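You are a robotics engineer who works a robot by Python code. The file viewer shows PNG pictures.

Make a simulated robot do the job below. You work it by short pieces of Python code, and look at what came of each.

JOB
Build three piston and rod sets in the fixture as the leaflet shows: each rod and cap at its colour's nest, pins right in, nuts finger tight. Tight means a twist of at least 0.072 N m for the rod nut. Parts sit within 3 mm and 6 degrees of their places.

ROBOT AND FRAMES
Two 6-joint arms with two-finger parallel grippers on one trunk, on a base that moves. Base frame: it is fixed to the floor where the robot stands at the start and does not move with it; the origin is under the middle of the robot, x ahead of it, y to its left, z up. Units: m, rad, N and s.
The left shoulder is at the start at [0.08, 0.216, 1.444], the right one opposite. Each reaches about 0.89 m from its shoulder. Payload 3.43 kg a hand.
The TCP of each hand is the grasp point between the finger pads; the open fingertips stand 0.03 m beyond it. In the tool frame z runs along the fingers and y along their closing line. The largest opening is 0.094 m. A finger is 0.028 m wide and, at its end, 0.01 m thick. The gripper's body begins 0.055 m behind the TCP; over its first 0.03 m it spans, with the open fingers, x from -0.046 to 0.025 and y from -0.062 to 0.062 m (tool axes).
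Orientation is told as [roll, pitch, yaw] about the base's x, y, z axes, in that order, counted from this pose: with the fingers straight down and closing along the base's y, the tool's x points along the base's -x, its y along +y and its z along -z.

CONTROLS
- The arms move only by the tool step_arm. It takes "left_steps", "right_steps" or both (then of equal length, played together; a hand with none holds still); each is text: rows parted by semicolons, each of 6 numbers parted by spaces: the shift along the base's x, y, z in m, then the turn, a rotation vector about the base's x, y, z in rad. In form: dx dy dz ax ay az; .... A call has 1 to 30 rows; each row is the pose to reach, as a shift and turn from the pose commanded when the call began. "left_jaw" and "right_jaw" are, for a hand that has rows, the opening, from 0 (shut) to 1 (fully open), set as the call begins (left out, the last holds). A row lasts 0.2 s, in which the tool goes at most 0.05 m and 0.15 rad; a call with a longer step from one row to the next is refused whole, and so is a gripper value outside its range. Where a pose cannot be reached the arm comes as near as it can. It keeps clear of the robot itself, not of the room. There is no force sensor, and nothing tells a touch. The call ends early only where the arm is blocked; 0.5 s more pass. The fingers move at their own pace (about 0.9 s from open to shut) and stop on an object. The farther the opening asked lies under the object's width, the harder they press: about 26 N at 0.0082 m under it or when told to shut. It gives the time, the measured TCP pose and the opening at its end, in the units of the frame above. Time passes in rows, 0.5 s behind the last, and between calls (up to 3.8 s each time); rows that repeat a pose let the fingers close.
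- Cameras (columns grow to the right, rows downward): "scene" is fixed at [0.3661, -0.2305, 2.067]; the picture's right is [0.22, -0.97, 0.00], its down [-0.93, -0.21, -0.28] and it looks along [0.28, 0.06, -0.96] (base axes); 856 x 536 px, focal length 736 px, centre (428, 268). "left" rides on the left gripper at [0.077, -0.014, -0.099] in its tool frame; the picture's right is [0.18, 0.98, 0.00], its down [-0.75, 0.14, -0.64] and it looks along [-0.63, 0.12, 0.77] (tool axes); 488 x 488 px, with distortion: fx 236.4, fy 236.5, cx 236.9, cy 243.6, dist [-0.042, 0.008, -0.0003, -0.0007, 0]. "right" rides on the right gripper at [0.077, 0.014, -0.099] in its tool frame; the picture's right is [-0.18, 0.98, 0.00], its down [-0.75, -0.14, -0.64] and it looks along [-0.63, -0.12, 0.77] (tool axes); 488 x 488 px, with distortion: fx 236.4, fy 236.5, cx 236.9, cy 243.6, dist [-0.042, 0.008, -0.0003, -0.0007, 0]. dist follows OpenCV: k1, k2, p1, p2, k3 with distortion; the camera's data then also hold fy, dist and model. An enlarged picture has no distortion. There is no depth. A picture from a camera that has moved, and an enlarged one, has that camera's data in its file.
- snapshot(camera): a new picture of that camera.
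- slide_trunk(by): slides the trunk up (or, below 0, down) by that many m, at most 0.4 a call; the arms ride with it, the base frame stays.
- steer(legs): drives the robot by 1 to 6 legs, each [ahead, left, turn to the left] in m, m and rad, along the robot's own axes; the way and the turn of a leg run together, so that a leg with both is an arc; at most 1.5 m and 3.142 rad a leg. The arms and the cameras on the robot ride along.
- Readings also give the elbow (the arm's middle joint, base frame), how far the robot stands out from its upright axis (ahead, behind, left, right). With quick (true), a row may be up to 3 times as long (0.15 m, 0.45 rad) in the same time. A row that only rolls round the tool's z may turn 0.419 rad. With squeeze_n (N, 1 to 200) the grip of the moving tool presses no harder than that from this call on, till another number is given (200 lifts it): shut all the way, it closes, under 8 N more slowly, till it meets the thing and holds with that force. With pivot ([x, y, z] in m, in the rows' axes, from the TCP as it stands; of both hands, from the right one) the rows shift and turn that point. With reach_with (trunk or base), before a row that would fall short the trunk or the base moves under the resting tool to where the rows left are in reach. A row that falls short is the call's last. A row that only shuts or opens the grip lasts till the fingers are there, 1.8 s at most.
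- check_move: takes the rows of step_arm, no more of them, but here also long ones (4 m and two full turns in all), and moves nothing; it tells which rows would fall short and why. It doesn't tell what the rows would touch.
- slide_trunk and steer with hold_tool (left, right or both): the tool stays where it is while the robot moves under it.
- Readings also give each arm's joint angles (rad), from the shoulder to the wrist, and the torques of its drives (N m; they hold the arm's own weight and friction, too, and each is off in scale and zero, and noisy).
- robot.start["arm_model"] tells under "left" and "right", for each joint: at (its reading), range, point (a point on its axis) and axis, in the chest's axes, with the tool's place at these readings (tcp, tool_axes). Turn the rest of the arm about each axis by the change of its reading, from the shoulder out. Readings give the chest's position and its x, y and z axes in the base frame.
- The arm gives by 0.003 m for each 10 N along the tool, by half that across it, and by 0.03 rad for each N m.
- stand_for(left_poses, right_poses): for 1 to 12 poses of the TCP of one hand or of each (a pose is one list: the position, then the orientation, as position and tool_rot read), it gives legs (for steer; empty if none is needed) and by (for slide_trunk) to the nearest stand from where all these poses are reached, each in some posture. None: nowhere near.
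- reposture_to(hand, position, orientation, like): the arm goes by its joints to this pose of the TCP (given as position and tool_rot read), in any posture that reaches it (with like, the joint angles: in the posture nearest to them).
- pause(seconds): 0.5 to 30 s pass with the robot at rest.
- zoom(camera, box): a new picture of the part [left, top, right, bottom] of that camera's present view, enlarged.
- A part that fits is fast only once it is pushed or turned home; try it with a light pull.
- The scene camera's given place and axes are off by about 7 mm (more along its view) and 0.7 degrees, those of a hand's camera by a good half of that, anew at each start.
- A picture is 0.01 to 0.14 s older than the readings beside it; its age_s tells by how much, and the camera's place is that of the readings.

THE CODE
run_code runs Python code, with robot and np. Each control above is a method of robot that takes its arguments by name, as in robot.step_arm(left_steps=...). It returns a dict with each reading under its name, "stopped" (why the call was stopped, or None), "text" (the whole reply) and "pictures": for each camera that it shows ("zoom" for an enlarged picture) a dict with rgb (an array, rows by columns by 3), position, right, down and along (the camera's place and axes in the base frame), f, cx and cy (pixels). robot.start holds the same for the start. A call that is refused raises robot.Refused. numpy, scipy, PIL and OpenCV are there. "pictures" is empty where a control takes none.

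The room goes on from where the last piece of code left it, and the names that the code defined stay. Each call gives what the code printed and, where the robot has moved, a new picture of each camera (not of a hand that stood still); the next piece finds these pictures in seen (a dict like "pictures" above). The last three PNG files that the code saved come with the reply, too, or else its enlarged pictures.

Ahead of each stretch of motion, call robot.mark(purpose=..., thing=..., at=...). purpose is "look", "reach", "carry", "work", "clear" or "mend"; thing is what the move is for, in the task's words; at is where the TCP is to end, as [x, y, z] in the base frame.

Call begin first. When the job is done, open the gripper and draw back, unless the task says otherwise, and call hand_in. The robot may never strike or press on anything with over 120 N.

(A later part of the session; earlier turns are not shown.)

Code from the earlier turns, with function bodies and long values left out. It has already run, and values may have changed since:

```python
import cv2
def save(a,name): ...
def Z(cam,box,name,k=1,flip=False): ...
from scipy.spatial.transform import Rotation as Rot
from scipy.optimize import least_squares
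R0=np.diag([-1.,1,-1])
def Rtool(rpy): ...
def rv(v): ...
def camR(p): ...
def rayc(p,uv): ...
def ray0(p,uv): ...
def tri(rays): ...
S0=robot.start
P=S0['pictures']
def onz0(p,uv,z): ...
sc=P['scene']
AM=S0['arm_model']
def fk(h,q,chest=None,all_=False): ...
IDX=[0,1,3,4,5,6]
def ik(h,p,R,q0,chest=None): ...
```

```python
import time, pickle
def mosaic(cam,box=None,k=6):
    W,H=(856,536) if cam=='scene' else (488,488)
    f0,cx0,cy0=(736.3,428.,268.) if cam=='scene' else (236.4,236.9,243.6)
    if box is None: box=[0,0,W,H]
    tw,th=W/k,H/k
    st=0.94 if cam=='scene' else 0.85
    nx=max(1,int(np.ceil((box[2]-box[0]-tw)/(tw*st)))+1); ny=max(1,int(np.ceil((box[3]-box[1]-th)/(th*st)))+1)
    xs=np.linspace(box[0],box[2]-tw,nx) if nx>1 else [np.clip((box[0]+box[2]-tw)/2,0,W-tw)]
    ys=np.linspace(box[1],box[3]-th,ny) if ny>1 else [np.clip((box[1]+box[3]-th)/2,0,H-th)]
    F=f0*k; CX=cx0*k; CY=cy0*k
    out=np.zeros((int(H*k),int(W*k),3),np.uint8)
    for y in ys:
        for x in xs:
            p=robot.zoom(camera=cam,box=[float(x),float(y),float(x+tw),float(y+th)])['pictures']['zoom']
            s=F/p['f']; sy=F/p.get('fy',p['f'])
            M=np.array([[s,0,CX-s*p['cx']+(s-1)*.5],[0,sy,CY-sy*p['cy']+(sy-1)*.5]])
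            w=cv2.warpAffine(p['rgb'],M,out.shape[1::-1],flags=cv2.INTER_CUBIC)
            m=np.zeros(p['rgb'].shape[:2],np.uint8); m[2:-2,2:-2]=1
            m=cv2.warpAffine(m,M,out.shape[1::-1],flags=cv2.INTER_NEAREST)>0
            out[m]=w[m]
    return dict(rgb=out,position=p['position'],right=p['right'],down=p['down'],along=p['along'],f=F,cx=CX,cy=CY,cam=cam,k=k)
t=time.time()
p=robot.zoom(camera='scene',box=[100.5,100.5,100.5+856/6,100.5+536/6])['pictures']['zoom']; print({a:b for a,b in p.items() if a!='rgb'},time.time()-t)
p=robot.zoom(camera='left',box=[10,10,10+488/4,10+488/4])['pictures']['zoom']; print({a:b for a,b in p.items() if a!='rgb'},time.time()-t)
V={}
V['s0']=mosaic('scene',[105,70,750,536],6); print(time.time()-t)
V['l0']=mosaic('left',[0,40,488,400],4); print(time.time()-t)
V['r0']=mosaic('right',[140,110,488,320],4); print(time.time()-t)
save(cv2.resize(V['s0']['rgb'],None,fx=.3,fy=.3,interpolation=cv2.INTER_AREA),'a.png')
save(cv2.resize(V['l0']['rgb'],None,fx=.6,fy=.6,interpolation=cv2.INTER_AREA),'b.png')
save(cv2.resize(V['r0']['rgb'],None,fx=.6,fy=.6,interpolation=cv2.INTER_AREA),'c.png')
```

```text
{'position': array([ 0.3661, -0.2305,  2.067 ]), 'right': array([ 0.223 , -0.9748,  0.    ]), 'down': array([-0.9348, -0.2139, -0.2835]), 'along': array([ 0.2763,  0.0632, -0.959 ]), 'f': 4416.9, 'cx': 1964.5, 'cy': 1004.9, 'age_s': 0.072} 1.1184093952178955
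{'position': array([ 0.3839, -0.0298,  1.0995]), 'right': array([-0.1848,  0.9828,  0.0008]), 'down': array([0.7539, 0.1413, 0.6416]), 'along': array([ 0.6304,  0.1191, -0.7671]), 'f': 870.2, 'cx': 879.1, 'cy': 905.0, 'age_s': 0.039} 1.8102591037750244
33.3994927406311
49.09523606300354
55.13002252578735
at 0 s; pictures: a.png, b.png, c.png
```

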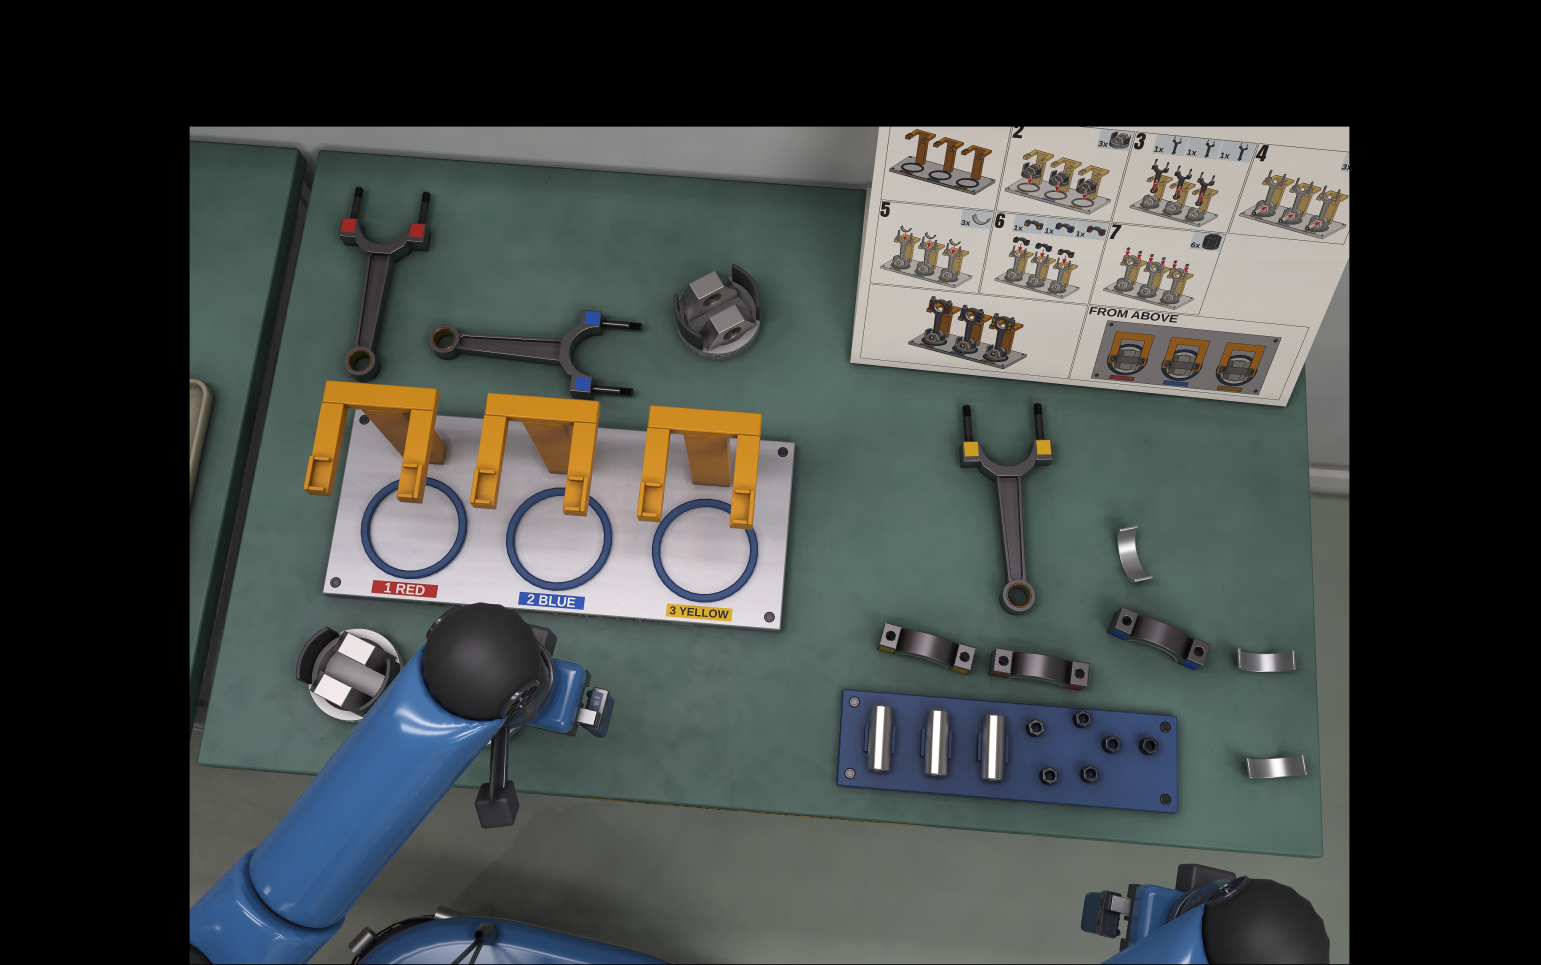

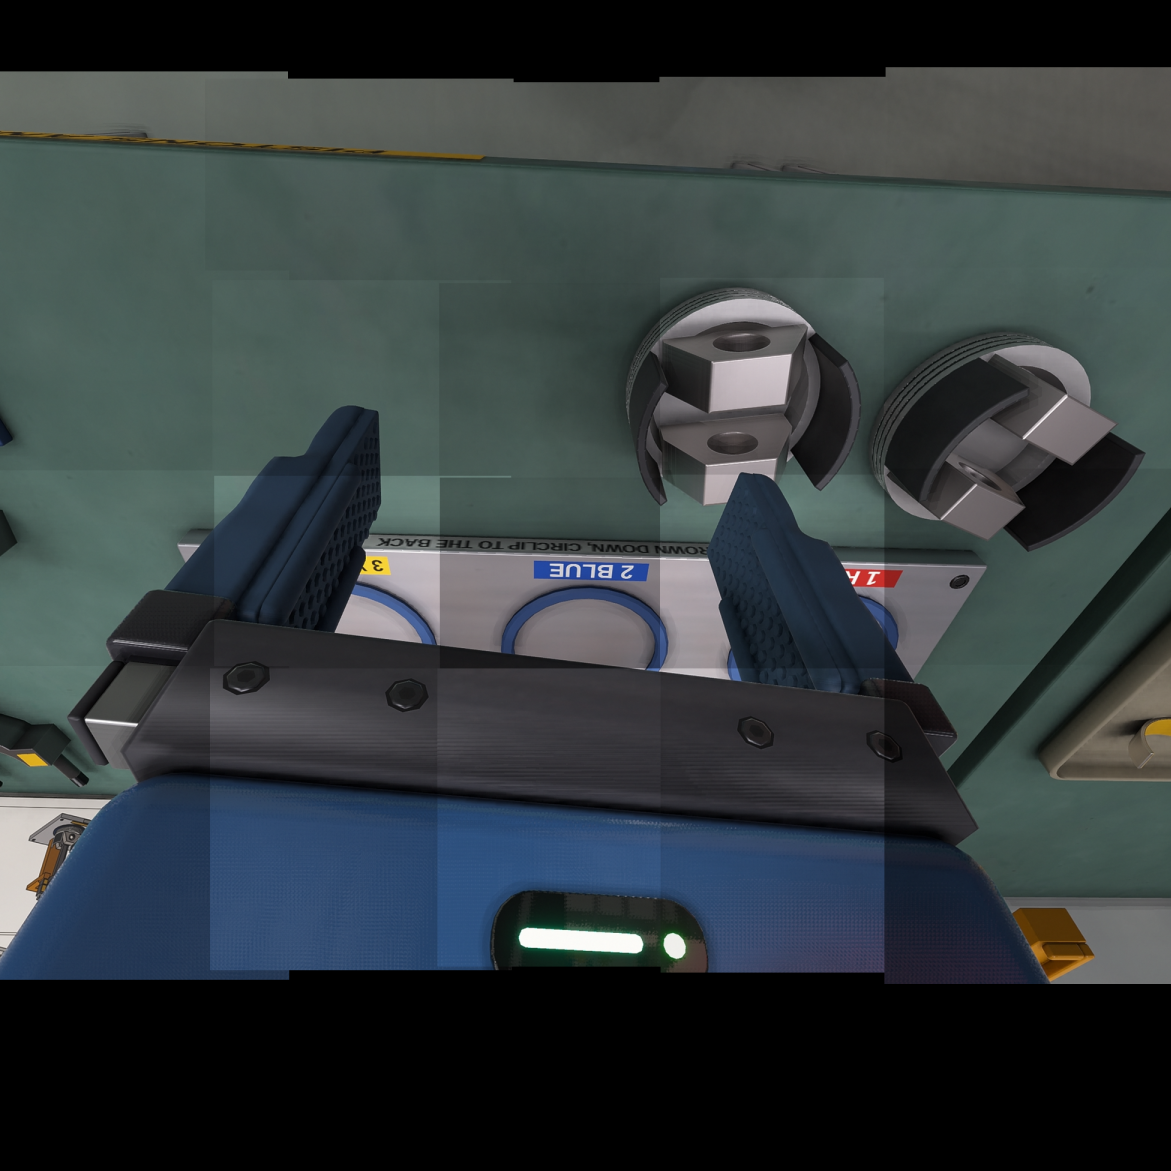

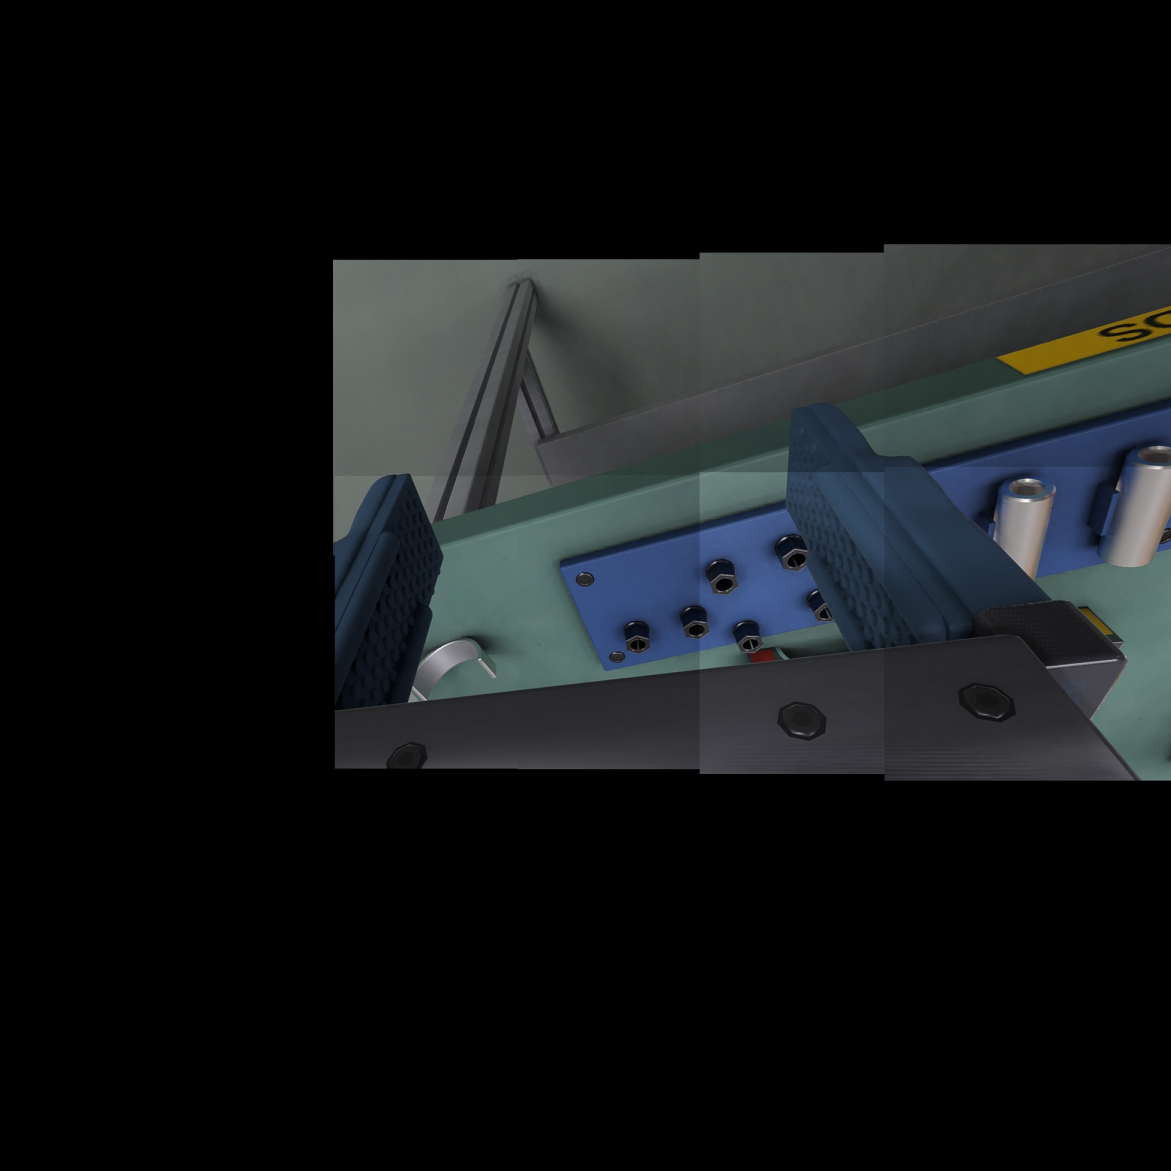

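```python
def crop(v,box,name=None,s=None,grid=True,lines=None,pts=None,gain=1.0,gamma=1.0,maxw=1100):
    if isinstance(v,str): v=V[v]
    x0,y0,x1,y1=[int(round(b)) for b in box]
    if s is None: s=min(maxw/(x1-x0),maxw*.85/(y1-y0))
    M=np.array([[s,0,-x0*s+(s-1)*.5],[0,s,-y0*s+(s-1)*.5]])
    src=v['rgb'] if s>=.8 else cv2.GaussianBlur(v['rgb'],(0,0),.4/s)
    a=cv2.warpAffine(src,M,(int((x1-x0)*s),int((y1-y0)*s)),flags=cv2.INTER_CUBIC)
    if gain!=1 or gamma!=1: a=np.clip(255*(a/255.*gain)**gamma,0,255).astype(np.uint8)
    a=np.ascontiguousarray(a)
    if lines:
        for L in lines:
            col=(255,0,255)
            if isinstance(L,tuple): L,col=L
            q=((np.array(L)-[x0,y0])*s-.5)*16
            if np.all(np.isfinite(q)) and np.abs(q).max()<1e7: cv2.polylines(a,[q.astype(np.int32)],False,col,1,cv2.LINE_AA,4)
    if pts is not None:
        for q in pts:
            q=((np.array(q)-[x0,y0])*s-.5)*16
            cv2.circle(a,(int(q[0]),int(q[1])),24,(0,255,0),-1,cv2.LINE_AA,4)
    if name: save(a,name); print(name,'origin',x0,y0,'scale',round(s,4))
    return a
def sheet(items,name,r=40,s=3,cols=5,gamma=1.0):
    # small magnified crops around guesses, crosshair at the guess
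    tiles=[]
    for n,vn,uv in items:
        x0,y0=int(round(uv[0]))-r,int(round(uv[1]))-r
        a=crop(vn,[x0,y0,x0+2*r,y0+2*r],s=s,gamma=gamma)
        c=((np.array(uv)-[x0,y0])*s-.5).round().astype(int)
        for d in [(1,0),(0,1),(-1,0),(0,-1)]:
            cv2.line(a,(int(c[0]+d[0]*4),int(c[1]+d[1]*4)),(int(c[0]+d[0]*12),int(c[1]+d[1]*12)),(0,255,0),1)
        cv2.putText(a,f'{vn}:{n}',(2,12),0,.45,(255,255,0),1,cv2.LINE_AA); a[:1]=255;a[:,:1]=255
        tiles.append(a)
    while len(tiles)%cols: tiles.append(tiles[0]*0)
    save(np.vstack([np.hstack(tiles[i:i+cols]) for i in range(0,len(tiles),cols)]),name)
crop('s0',[950,1220,2750,2450],'a.png',s=.8)
crop('l0',[250,450,1952,1000],'b.png',s=.9)
crop('r0',[900,650,1952,1150],'c.png',s=1.2);
```

```text
a.png origin 950 1220 scale 0.8
b.png origin 250 450 scale 0.9
c.png origin 900 650 scale 1.2
at 0 s; pictures: a.png, b.png, c.png
```

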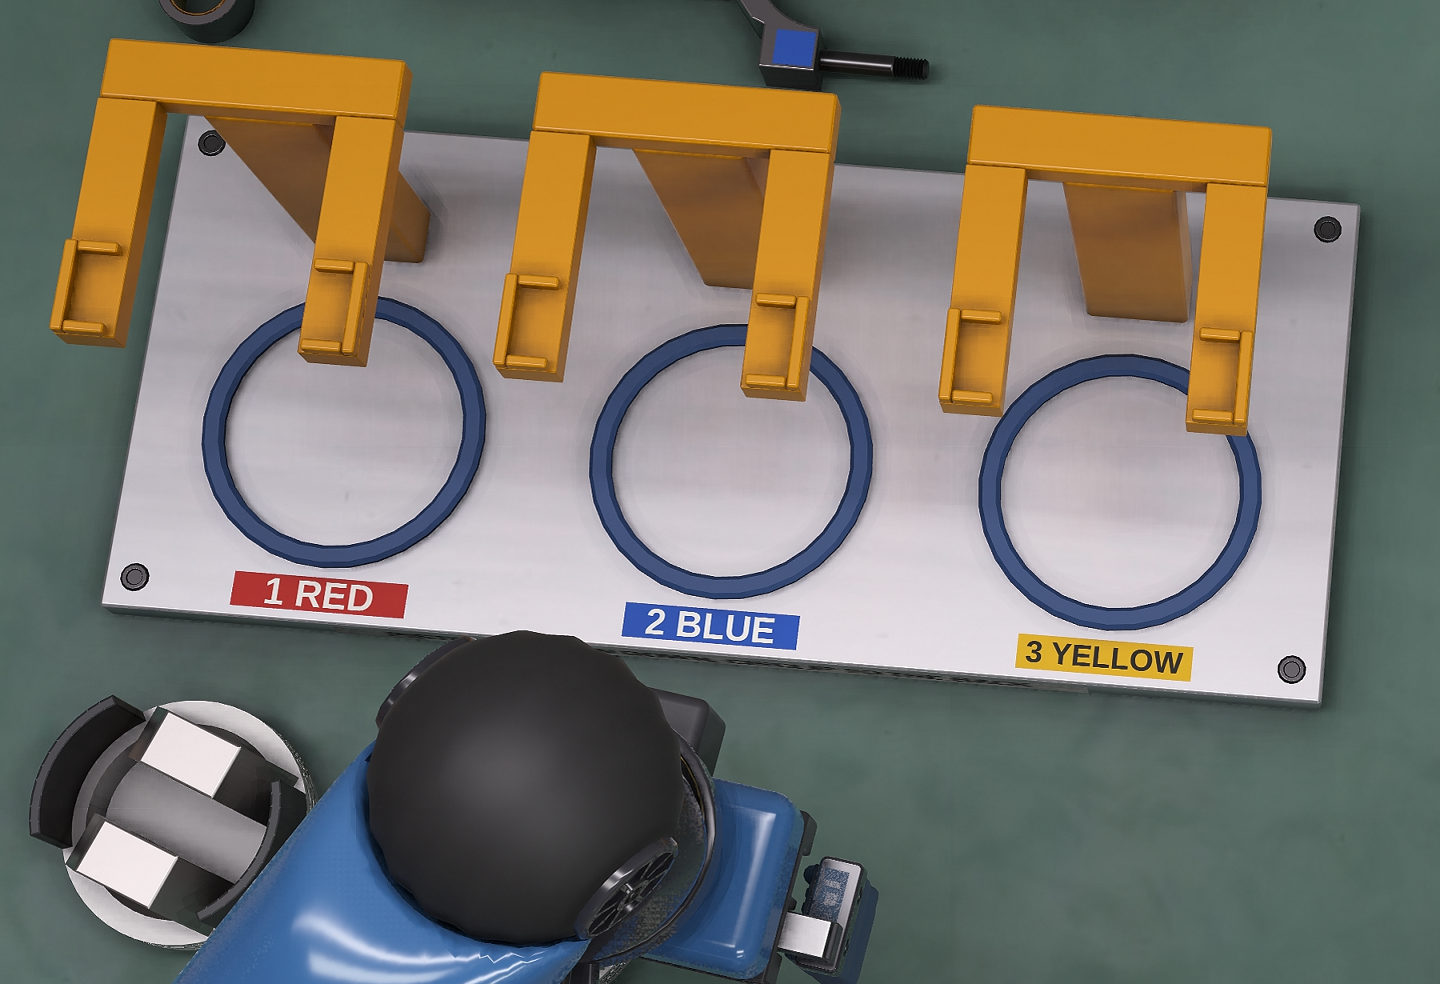

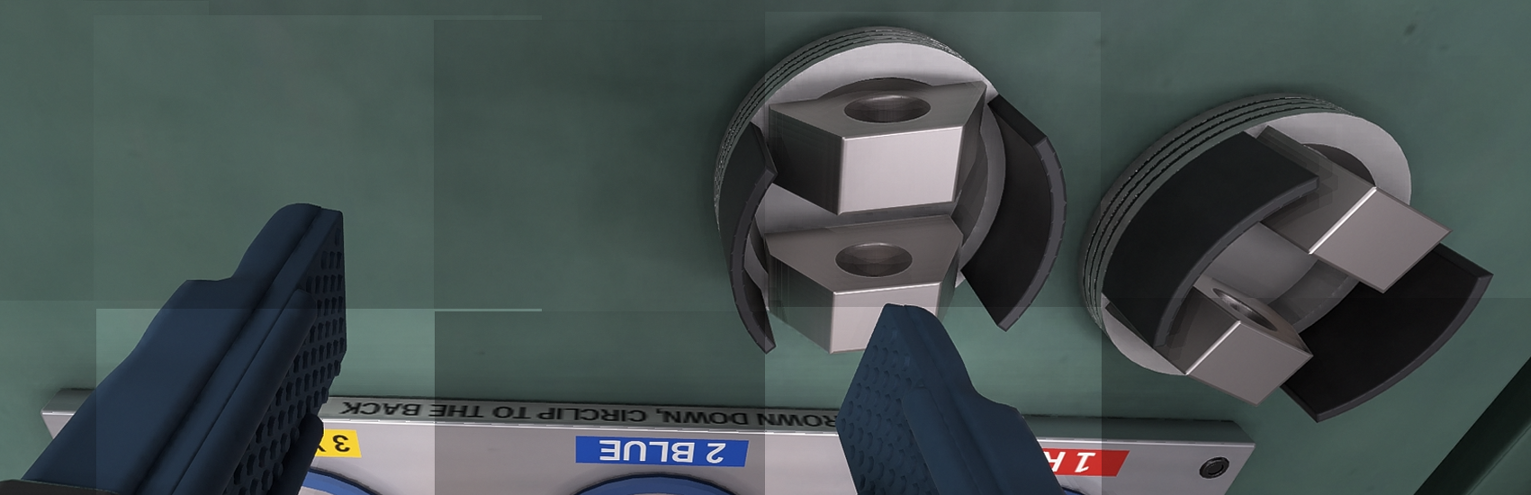

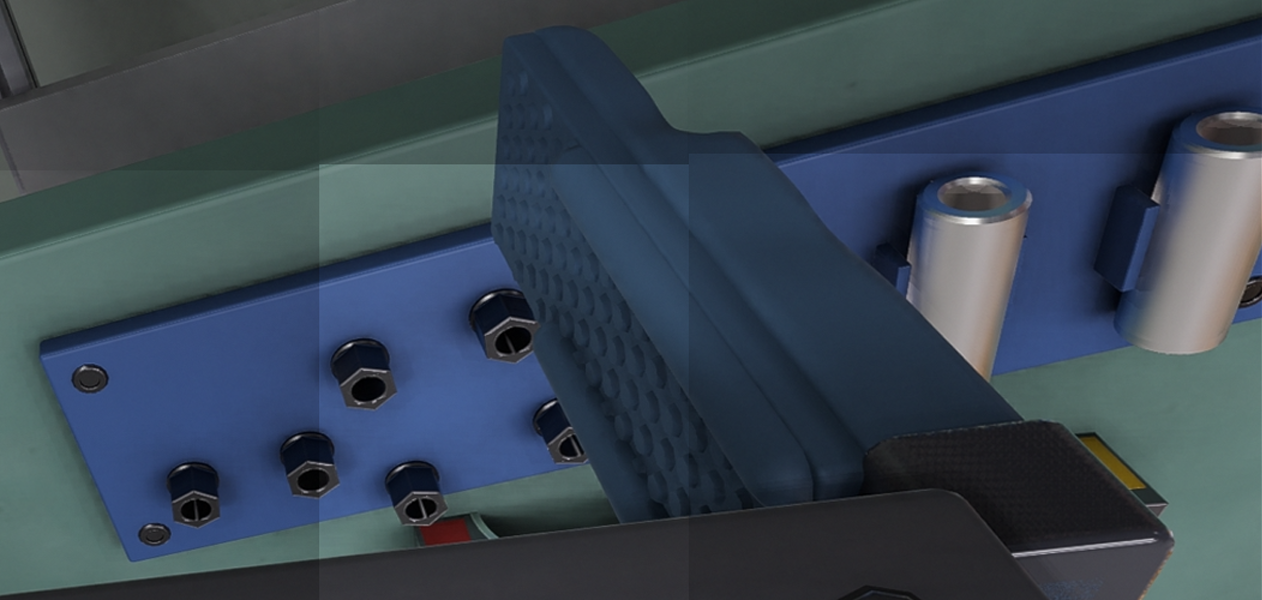

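```python
crop('s0',[2750,1980,4420,2760],'a.png',s=.9)
crop('s0',[1080,580,2600,1360],'b.png',s=1.0)
crop('s0',[3150,1300,3950,2100],'c.png',s=1.2);
```

```text
a.png origin 2750 1980 scale 0.9
b.png origin 1080 580 scale 1.0
c.png origin 3150 1300 scale 1.2
at 0 s; pictures: a.png, b.png, c.png
```

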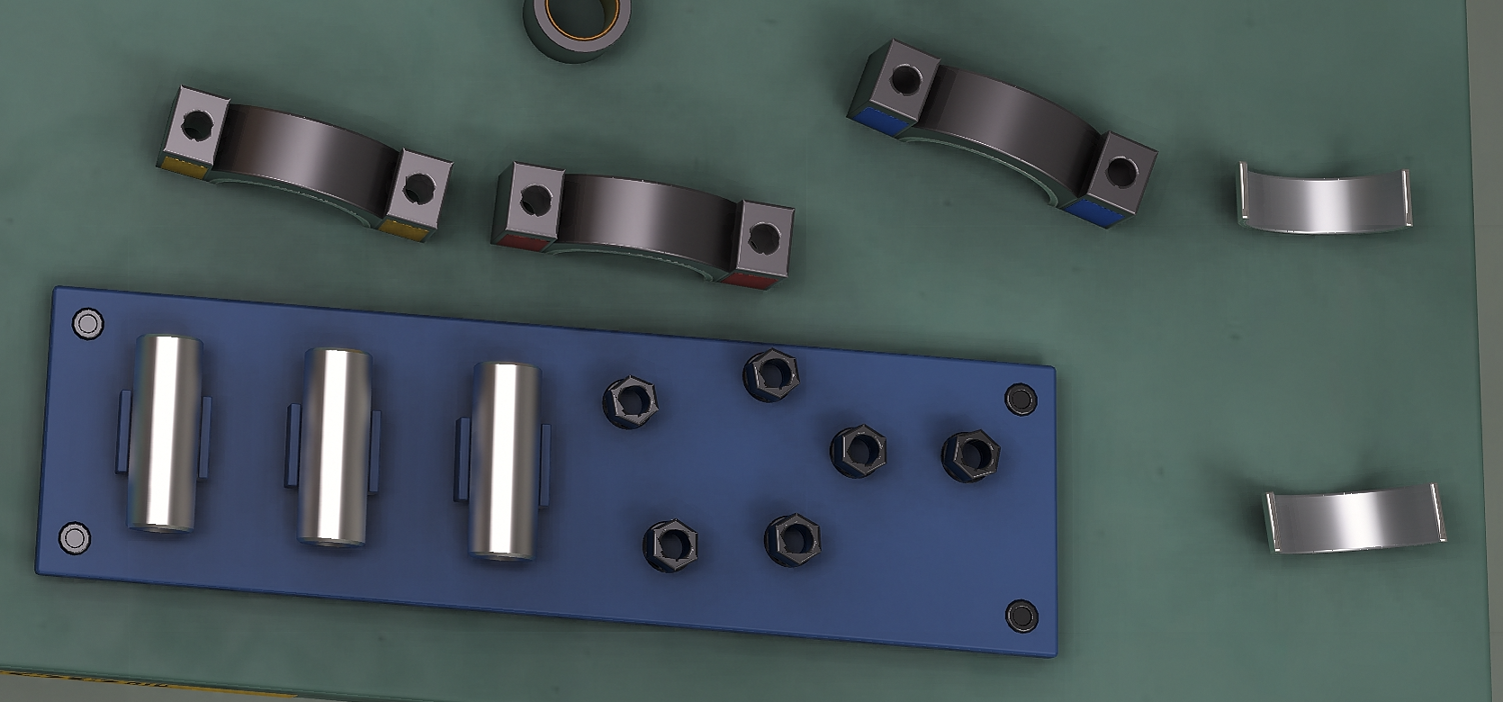

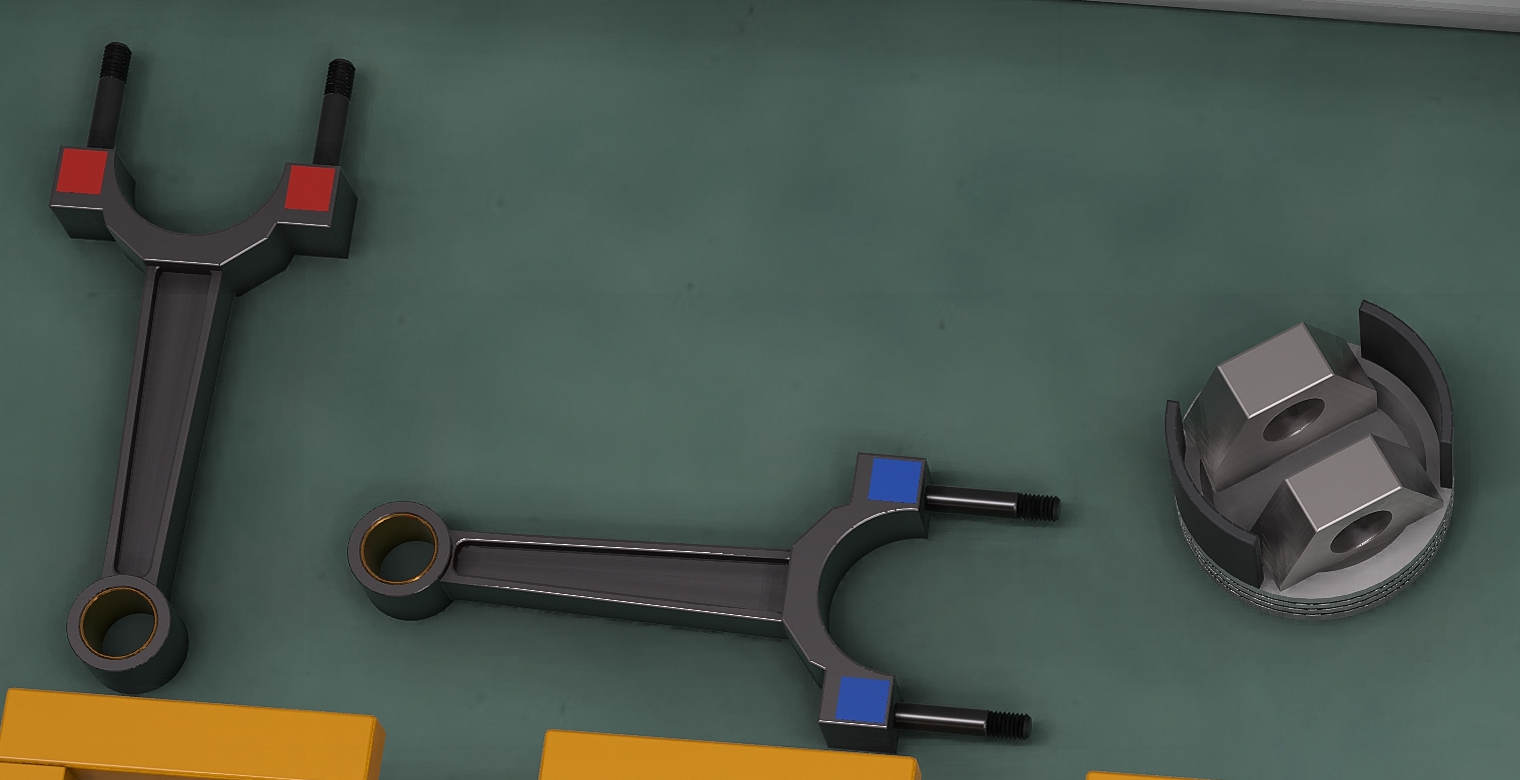

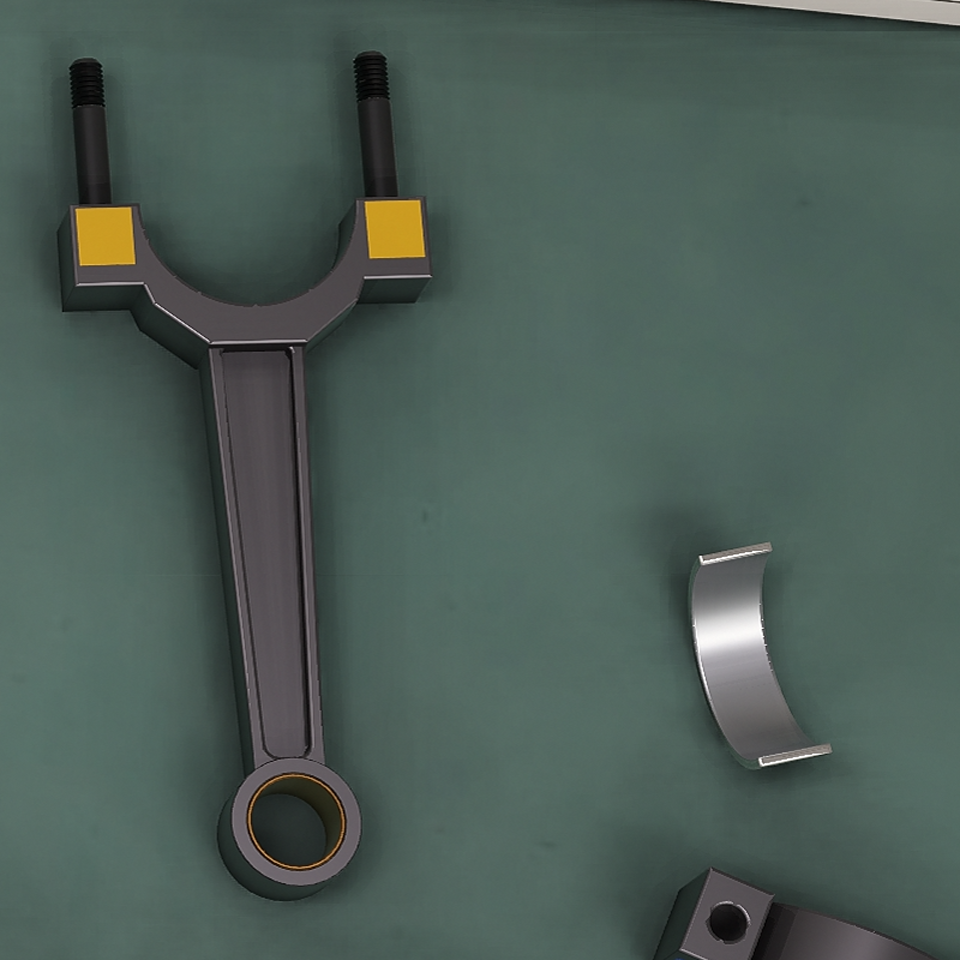

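```python
PR={}; PRI={}; OBS=[]
def par(n,v,sig=1.0,keep=True):
    v=np.atleast_1d(np.array(v,float))
    if not(keep and n in PR): PR[n]=v.copy()
    PRI[n]=(v.copy(),np.ones_like(v)*sig)
par('c_scene',[0]*6,[.005,.005,.009,.008,.008,.008])
for h in ['left','right']: par('c_'+h,[0]*6,[.003,.003,.003,.005,.005,.005])
def addview(n,v):
    V[n]=v; v['Rn']=camR(v); v['name']=n
    if v['cam']!='scene': par('v_'+n,[0]*6,[.0008]*3+[.0015]*3,keep=False)
for n in ['s0','l0','r0']: addview(n,V[n])
MOUNT={}
def mountR(h):
    s=1 if h=='left' else -1
    al=np.array([-0.6305,s*0.1188,0.7671]); ri=np.array([s*0.1847,0.9828,0]); al/=np.linalg.norm(al); ri-=al*(ri@al); ri/=np.linalg.norm(ri)
    return np.array([ri,np.cross(al,ri),al]).T
for h in ['left','right']: MOUNT[h]=(np.array([.077,-.014 if h=='left' else .014,-.099]),mountR(h))
def toolnom(v):
    t,Rm=MOUNT[v['cam']]; R=v['Rn']@Rm.T; return np.array(v['position'])-R@t,R
def toolpose(v,p=None):
    p=p or PR
    if isinstance(v,str): v=V[v]
    t,R=toolnom(v); e=p['v_'+v['name']]; return t+e[:3],rv(e[3:])@R
def campose(v,p=None):
    p=p or PR
    if isinstance(v,str): v=V[v]
    c=p['c_'+v['cam']]
    if v['cam']=='scene': return np.array(v['position'])+v['Rn']@c[:3],v['Rn']@rv(c[3:])
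    t,R=toolpose(v,p); tm,Rm=MOUNT[v['cam']]
    return t+R@(tm+Rm@c[:3]),R@Rm@rv(c[3:])
def proj(v,X,p=None,cp=None):
    if isinstance(v,str): v=V[v]
    o,R=cp or campose(v,p); Y=(np.asarray(X,float)-o)@R
    return np.stack([Y[...,0]/Y[...,2]*v['f']+v['cx'],Y[...,1]/Y[...,2]*v['f']+v['cy']],-1)
def ray(v,uv):
    if isinstance(v,str): v=V[v]
    o,R=campose(v); d=R@np.array([(uv[0]-v['cx'])/v['f'],(uv[1]-v['cy'])/v['f'],1]); return o,d/np.linalg.norm(d)
def onz(v,uv,z):
    o,d=ray(v,uv); return o+d*(z-o[2])/d[2]
def onplane(v,uv,p0,n):
    o,d=ray(v,uv); return o+d*((np.array(p0)-o)@n)/(d@n)
def Rz(a): 
    c,s=np.cos(a),np.sin(a); return np.array([[c,-s,0],[s,c,0],[0,0,1.]])
def place(pose,X): return np.asarray(X,float)@Rz(pose[3]).T+pose[:3]
PT={}
par('fix',[.6127,.0277,.87,.143]); par('pitch',.136)
par('scr',[-.072,.092,.197]); par('lab',[-.068,-.055,.030]); par('zscr',0.0005,.0004)
def fixp(p,X): return place(p['fix'],X)
for n,i,s in [('FL',0,1),('FR',0,-1),('BL',1,1),('BR',1,-1)]: PT['scr'+n]=lambda p,i=i,s=s: fixp(p,[p['scr'][i],s*p['scr'][2],p['zscr'][0]])
for c,k in zip('rby',[1,0,-1]):
    for n,i,s in [('BL',0,1),('BR',0,-1),('TL',1,1),('TR',1,-1)]: PT[c+n]=lambda p,i=i,s=s,k=k: fixp(p,[p['lab'][i],k*p['pitch'][0]+s*p['lab'][2],0])
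par('tz',.86); par('boss',[.012,.030,.0135,.048])
par('pA',[.47,.07,0.]);par('pB',[.45,.17,-.3]);par('pC',[.86,-.064,.75])
def pistpose(p,n): return np.r_[p[n][:2],p['tz'][0],p[n][2]]
for n in 'ABC':
    for j,(sg,i) in enumerate([(-1,1),(-1,0),(1,0),(1,1)]):
        for sd,s in [('L',1),('R',-1)]:
            PT[f'p{n}{j}{sd}']=lambda p,n=n,sg=sg,i=i,s=s: place(pistpose(p,'p'+n),[sg*p['boss'][i],s*p['boss'][2],p['boss'][3]])
par('tray',[.52,-.41,.866,.143]); par('tscr',[.03,.13]); par('nuth',.016)
for n,a,s in [('FL',-1,1),('FR',-1,-1),('BL',1,1),('BR',1,-1)]: PT['t'+n]=lambda p,a=a,s=s: place(p['tray'],[a*p['tscr'][0],s*p['tscr'][1],0])
def obs(vn,org,s,d,sig=1.0):
    for n,uv in d.items():
        for o in [o for o in OBS if o[0]==vn and o[1]==n]: OBS.remove(o)
        OBS.append((vn,n,tuple(np.array(org)+np.array(uv)/s),sig))
obs('s0',(950,1220),.8,dict(scrFL=(134,577),scrFR=(1291.5,669.5),scrBL=(211,143),scrBR=(1327.5,229.5),
 rTL=(235.5,571),rTR=(408,585),rBR=(404,618),rBL=(230.5,603.5),bTL=(626,602.5),bTR=(799.5,616),bBR=(796,650),bBL=(622,635.5),
 yTL=(1018.5,634),yTR=(1193,648),yBR=(1190.5,682),yBL=(1015.5,667),
 pB0L=(76,868),pB0R=(149,909),pB1R=(177.5,860),pB1L=(105,820),pB2L=(141,756),pB2R=(213,797),pB3R=(240.5,748),pB3L=(168,707)))
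obs('s0',(1080,580),1,dict(pC0L=(1318,531),pC0R=(1401,486),pC1L=(1287,481),pC1R=(1372,435),pC2L=(1249,417),pC2R=(1333,373),pC3L=(1218,366),pC3R=(1303,322)))
obs('l0',(250,450),.9,dict(scrFL=(1214,467.5),bBR=(577,436),bBL=(749,440.5),bTL=(745,466.5),bTR=(576,462.5),rBL=(1129,450.5),rTL=(1117,476),yBL=(356,430),yTL=(361,457),
 pB0R=(1375,187),pB0L=(1451,231),pB1L=(1384,293),pB1R=(1309,253),pB2R=(1241,321),pB2L=(1313,356),pB3L=(1256,405),pB3R=(1185,374),
 pA0R=(843,138),pA0L=(964,126),pA1L=(955,200),pA1R=(838,214),pA2R=(834,293),pA2L=(941,283),pA3R=(831,352)))
nutuv=dict(n0=(633,400),n1=(675,545),n2=(775,373),n3=(797,539),n4=(863,450),n5=(975,454))
obs('s0',(2750,1980),.9,dict(tBL=(88,323.5),tFL=(74,537.5),tBR=(1020,399),tFR=(1021.5,616),**nutuv))
for n,uv in nutuv.items():
    par(n,onz('s0',np.array([2750,1980])+np.array(uv)/.9,.882)[:2]); PT[n]=lambda p,n=n: np.r_[p[n],p['tray'][2]+p['nuth'][0]]
obs('r0',(900,650),1.2,dict(tFR=(90,379),tBR=(154,534),n5=(197,510),n4=(313,480),n2=(421,508),n3=(369,388),n1=(513,342),n0=(573,447)))
EXTRA=[lambda p:[(p['fix'][2]-p['tz'][0]-.010)/.004,(p['tray'][2]-p['tz'][0]-.006)/.003]]
def solve(free=None,views=None,verbose=True,show=2.5):
    names=[n for n in PR if free is None or n in free]
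    sz=[len(PR[n]) for n in names]; off=np.r_[0,np.cumsum(sz)]
    ob=[o for o in OBS if views is None or o[0] in views]
    byv={}
    for o in ob: byv.setdefault(o[0],[]).append(o)
    def unpack(x):
        p=dict(PR)
        for n,a,b in zip(names,off[:-1],off[1:]): p[n]=x[a:b]
        return p
    def resid(p):
        r=[];cache={}
        for vn,os_ in byv.items():
            X=[]
            for o in os_:
                if o[1].startswith('T'): 
                    t,R=toolpose(vn,p); X.append(t+R@PT[o[1]](p,V[vn]))
                else:
                    if o[1] not in cache: cache[o[1]]=PT[o[1]](p)
                    X.append(cache[o[1]])
            r.append(((proj(vn,X,p)-np.array([o[2] for o in os_]))/np.array([o[3] for o in os_])[:,None]).ravel())
        return np.concatenate(r) if r else np.zeros(0)
    def f(x):
        p=unpack(x); r=resid(p); r=np.sign(r)*np.sqrt(2*4*(np.sqrt(1+r*r/4)-1))
        return np.concatenate([r]+[(p[n]-PRI[n][0])/PRI[n][1] for n in names]+[np.atleast_1d(e(p)) for e in EXTRA])
    s=least_squares(f,np.concatenate([PR[n] for n in names]),x_scale='jac',max_nfev=40)
    PR.update(unpack(s.x)); r=resid(PR).reshape(-1,2)
    C=np.linalg.pinv(s.jac.T@s.jac,hermitian=True); sd=np.sqrt(np.abs(np.diag(C)))
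    global SD; SD={n:sd[a:b] for n,a,b in zip(names,off[:-1],off[1:])}
    if verbose:
        print('rms',np.sqrt((r**2).mean()).round(2),'n',len(r))
        for o,e in zip([o for os_ in byv.values() for o in os_],r):
            if np.linalg.norm(e)>show: print('  ',o[0],o[1],(e*o[3]).round(1))
def pp(*ns):
    for n in ns: print(n,PR[n],'+-',SD.get(n))
solve(); pp('c_scene','c_left','c_right','fix','pitch','scr','lab','tz','boss','pA','pB','pC','tray','tscr','nuth')
```

```text
rms 0.91 n 74
   s0 pB1R [ 0.3 -3.5]
   s0 pB2L [-1.3  4.5]
   s0 pB3L [0.9 4.3]
c_scene [-0.0051 -0.004   0.0187 -0.0011  0.0023  0.0024] +- [0.0033 0.0037 0.0062 0.0031 0.0026 0.0035]
c_left [ 0.002   0.0001 -0.0019  0.0002  0.0056  0.0083] +- [0.0025 0.0024 0.0025 0.0036 0.0032 0.003 ]
c_right [-0.0039  0.0006  0.0004 -0.0003 -0.0024 -0.0052] +- [0.0026 0.0024 0.0025 0.0042 0.0043 0.0036]
fix [0.6425 0.0313 0.8698 0.1412] +- [0.4427 0.063  0.0035 0.0036]
pitch [0.134] +- [0.0009]
scr [-0.0816  0.075   0.1975] +- [0.4471 0.4471 0.0014]
lab [-0.0883 -0.0768  0.0297] +- [0.4471 0.4471 0.0002]
tz [0.8615] +- [0.0039]
boss [0.0109 0.0289 0.0138 0.0409] +- [0.0001 0.0002 0.0001 0.0034]
pA [0.4623 0.0563 0.2876] +- [0.0025 0.003  0.0052]
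pB [ 0.4581  0.1719 -0.234 ] +- [0.0027 0.0036 0.0045]
pC [ 0.8656 -0.0629  0.7412] +- [0.0042 0.003  0.0055]
tray [ 0.5209 -0.4062  0.8684  0.1414] +- [0.0025 0.0024 0.0036 0.0036]
tscr [0.0311 0.1374] +- [0.0002 0.0009]
nuth [0.0123] +- [0.0007]
at 0 s; pictures: none, as the robot has not moved
```

```python
from scipy.ndimage import map_coordinates,gaussian_filter
par('fork',[.075,.058,.044,.16])  # back u, bar front u, half width, top height
for c,k in zip('123',[1,0,-1]):
    for n,i,s in [('bl',0,1),('br',0,-1),('fl',1,1),('fr',1,-1)]: PT['f'+c+n]=lambda p,i=i,s=s,k=k: fixp(p,[p['fork'][i],k*p['pitch'][0]+s*p['fork'][2],p['fork'][3]])
    PT['ring'+c]=lambda p,k=k: fixp(p,[0,k*p['pitch'][0],0.001])
obs('s0',(950,1220),.8,dict(f3bl=(973,106),f3br=(1272,128),f3fl=(968,163),f3fr=(1269,186),f2bl=(541,72),f2br=(837,94),f2fl=(533,129),f2fr=(831,152),f1bl=(110,39),f1br=(406,61),f1fl=(100,96),f1fr=(396,118)),2)
a=V['s0']['rgb'].astype(float)
def circfit(Q):
    s=least_squares(lambda x:np.hypot(Q[:,0]-x[0],Q[:,1]-x[1])-x[2],[*Q.mean(0)[:2],.04],loss='cauchy',f_scale=.0002); return s.x
g=gaussian_filter(a[...,0],.7)
for c,uv in zip('123',[(344,432),(731,461),(1120,492)]):
    uv=np.array([950,1220])+np.array(uv)/.8; res=[]
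    for r0,r1,sg in [(135,160,-1),(162,190,1)]:
        Q=[]
        for th in np.linspace(0,2*np.pi,120,endpoint=False):
            rr=np.arange(r0,r1,.25); xy=uv+rr[:,None]*[np.cos(th),np.sin(th)]
            d=sg*np.gradient(map_coordinates(g,[xy[:,1]-.5,xy[:,0]-.5],order=1)); i=d.argmax()
            if d[i]>5: Q.append(onz('s0',xy[i],PR['fix'][2]+.001))
        res.append(circfit(np.array(Q)))
    print(c,res)
    obs('s0',(0,0),1,{'ring'+c:proj('s0',np.r_[(res[0][:2]+res[1][:2])/2,PR['fix'][2]+.001])})
solve(); pp('c_scene','fix','pitch','scr','lab','fork','tz')
crop('s0',[2080,1540,2580,1800],'a.png',s=2.6,gamma=1.3)
crop('s0',[980,1470,1480,1730],'b.png',s=2.6,gamma=1.3);
```

```text
1 [array([0.5991, 0.1608, 0.0408]), array([0.5991, 0.1609, 0.0488])]
2 [array([0.618 , 0.028 , 0.0408]), array([0.6181, 0.0281, 0.0487])]
3 [array([ 0.6369, -0.1048,  0.0408]), array([ 0.637 , -0.1048,  0.0486])]
rms 0.84 n 89
   s0 pB1R [ 0.4 -3.5]
   s0 pB2L [-1.4  4.5]
   s0 pB3L [0.9 4.3]
c_scene [-0.0063 -0.0043  0.0191 -0.0014  0.0034  0.002 ] +- [0.0028 0.0037 0.0062 0.003  0.002  0.0034]
fix [0.6179 0.0275 0.8698 0.1415] +- [0.0029 0.0029 0.0035 0.0036]
pitch [0.134] +- [0.0009]
scr [-0.0568  0.0997  0.1974] +- [0.0005 0.0008 0.0014]
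lab [-0.0635 -0.052   0.0297] +- [0.0005 0.0004 0.0002]
fork [0.0812 0.0625 0.046  0.1559] +- [0.0008 0.0008 0.0004 0.0016]
tz [0.8615] +- [0.0039]
a.png origin 2080 1540 scale 2.6
b.png origin 980 1470 scale 2.6
at 0 s; pictures: a.png, b.png
```

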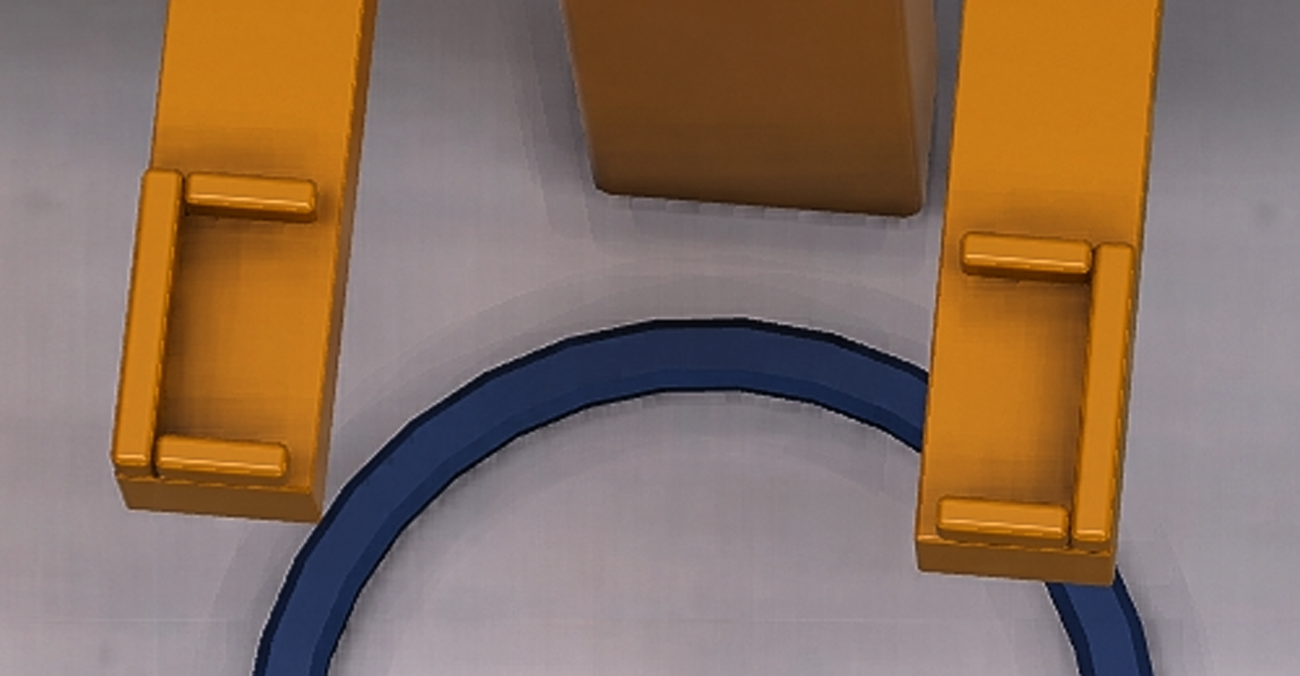

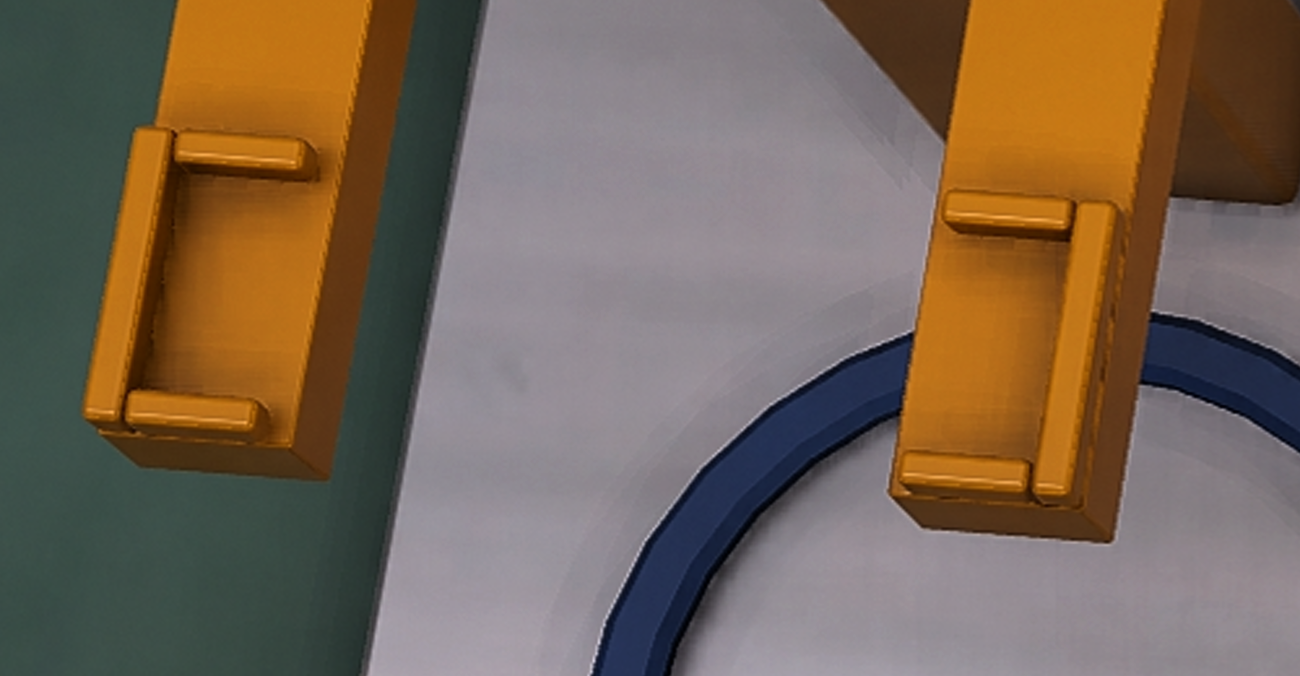

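```python
def tofix(X): return (np.asarray(X)-PR['fix'][:3])@Rz(PR['fix'][3])
def F(u,v,w): return fixp(PR,[u,v,w])
def cz(vn,org,s,uv,z): return onz(vn,np.array(org)+np.array(uv)/s,z)
zf=PR['fix'][2]+PR['fork'][3]
for n,uv,dz in [('L tip in',(313,491),0),('L tip out',(114,475),0),('R tip in',(916,538),0),('R tip out',(1116,553),0),('L outwall inner',(168,320),.004),('R outwall inner',(1084,390),.004),('back wall front',(250,205),.004),('front wall back',(225,438),.004)]:
    print(n,tofix(cz('s0',(2080,1540),2.6,uv,zf+dz))*1000+[0,134,0])
print('post',[tofix(cz('s0',(2080,1540),2.6,uv,PR['fix'][2]))*1000+[0,134,0] for uv in [(597,192),(920,216)]])
tz=PR['tz'][0]; zr=tz+.020
Y={n:cz('s0',(3150,1300),1.2,uv,z) for n,uv,z in [('sm',(297,821),zr),('smL',(232,821),zr),('smR',(362,821),zr),('inL',(252,821),zr),('inR',(343,821),zr),('Ltop',(70,205),zr),('Lbot',(75,285),zr),('Rtop',(426,197),zr),('Rbot',(432,277),zr),('Lin',(141,204),zr),('Rin',(356,199),zr),('sad',(254,305),zr),('nL',(209,345),zr),('nR',(307,343),zr),('sL',(212,349),zr-.003),('sR',(302,347),zr-.003),('eL',(253,760),zr-.003),('eR',(323,755),zr-.003),('stL',(85,58),tz+.01),('stR',(370,52),tz+.01),('thL',(88,106),tz+.01),('shL',(145,284),zr),('shR',(363,279),zr)]}
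mid=(Y['Ltop']+Y['Rtop'])/2; az=np.arctan2(*(mid-Y['sm'])[1::-1]); print('yellow',Y['sm'],az)
for n in Y: print(n,((Y[n]-Y['sm'])@Rz(az)*1000).round(1))
for n,sm,a,b in [('red',(118.5,622),(60,146),(341,164)),('blue',(399,548),(926,459),(894,676))]:
    q=[cz('s0',(1080,580),1,u,zr) for u in (sm,a,b)]; print(n,q,np.arctan2(*((q[1]+q[2])/2-q[0])[1::-1]))
print('pistC', [np.linalg.norm(cz('s0',(1080,580),1,u,tz+.02)[:2]-PR['pC'][:2]) for u in [(1315,598),(1452,480)]])
print('pin',[cz('s0',(2750,1980),.9,u,PR['tray'][2]+.01) for u in [(170,337),(161,528),(132,440),(199,443)]])
for z in [.2,.3,.4,.5]: print('base',z,[onz('s0',np.array(u)/.3,z) for u in [(440,908),(490,918),(640,958),(350,950)]])
print('edge',[tofix(onz('s0',np.array(u)/.3,tz)) for u in [(198,763),(1322,855),(320,151),(851,362),(1286,406)]])
crop('s0',[1000,2380,2300,3216],'a.png',s=1);
```

```text
L tip in [-13.5376  27.9367 155.9049]
L tip out [-13.5088  46.3798 155.9049]
R tip in [-13.4846 -27.8556 155.9049]
R tip out [-13.4112 -46.3301 155.9049]
L outwall inner [  0.5706  42.536  159.9049]
R outwall inner [  0.7599 -42.2167 159.9049]
back wall front [ 12.1718  36.1653 159.9049]
front wall back [-10.2094  36.1046 159.9049]
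post [array([61.9077, 17.344 , -0.    ]), array([ 62.0512, -17.3466,  -0.    ])]
yellow [ 0.6562 -0.3906  0.8815] 0.24665948650287237
sm [0. 0. 0.]
smL [ 0.4 14.6  0. ]
smR [ -0.4 -14.6   0. ]
inL [ 0.2 10.1  0. ]
inR [ -0.2 -10.3   0. ]
Ltop [146.3  41.4   0. ]
Lbot [126.9  41.5   0. ]
Rtop [146.3 -41.4   0. ]
Rbot [126.9 -41.1   0. ]
Lin [146.2  24.9   0. ]
Rin [146.2 -25.1   0. ]
sad [121.1   0.5   0. ]
nL [111.7  11.6   0. ]
nR [111.7 -11.    0. ]
sL [111.6  10.4  -3. ]
sR [111.6 -10.4  -3. ]
eL [14.8  8.2 -3. ]
eR [15.6 -7.6 -3. ]
stL [185.9  33.8 -10. ]
stR [185.8 -33.5 -10. ]
thL [173.9  33.9 -10. ]
shL [126.7  25.3   0. ]
shR [126.8 -25.1   0. ]
red [array([0.741 , 0.2547, 0.8815]), array([0.8799, 0.317 , 0.8815]), array([0.8925, 0.2352, 0.8815])] 0.1459127228923378
blue [array([0.7802, 0.1839, 0.8815]), array([0.84  , 0.0447, 0.8815]), array([0.7738, 0.0365, 0.8815])] -1.3869455058112086
pistC [np.float64(0.043609174176223314), np.float64(0.040589733492799276)]
pin [array([ 0.5324, -0.2899,  0.8784]), array([ 0.4781, -0.2982,  0.8784]), array([ 0.5008, -0.285 ,  0.8784]), array([ 0.5043, -0.3042,  0.8784])]
base 0.2 [array([0.2338, 0.1909, 0.2   ]), array([0.2363, 0.1226, 0.2   ]), array([ 0.2316, -0.0837,  0.2   ]), array([0.1572, 0.2913, 0.2   ])]
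base 0.3 [array([0.2414, 0.1686, 0.3   ]), array([0.2437, 0.104 , 0.3   ]), array([ 0.2393, -0.0912,  0.3   ]), array([0.1689, 0.2635, 0.3   ])]
base 0.4 [array([0.249 , 0.1462, 0.4   ]), array([0.2512, 0.0853, 0.4   ]), array([ 0.247 , -0.0987,  0.4   ]), array([0.1806, 0.2357, 0.4   ])]
base 0.5 [array([0.2566, 0.1239, 0.5   ]), array([0.2586, 0.0667, 0.5   ]), array([ 0.2547, -0.1062,  0.5   ]), array([0.1924, 0.208 , 0.5   ])]
edge [array([-0.2252,  0.2927, -0.0083]), array([-0.2239, -0.6901, -0.0083]), array([ 0.382 ,  0.2924, -0.0083]), array([ 0.1983, -0.2555, -0.0083]), array([ 0.1873, -0.6711, -0.0083])]
a.png origin 1000 2380 scale 1
at 0 s; pictures: a.png
```

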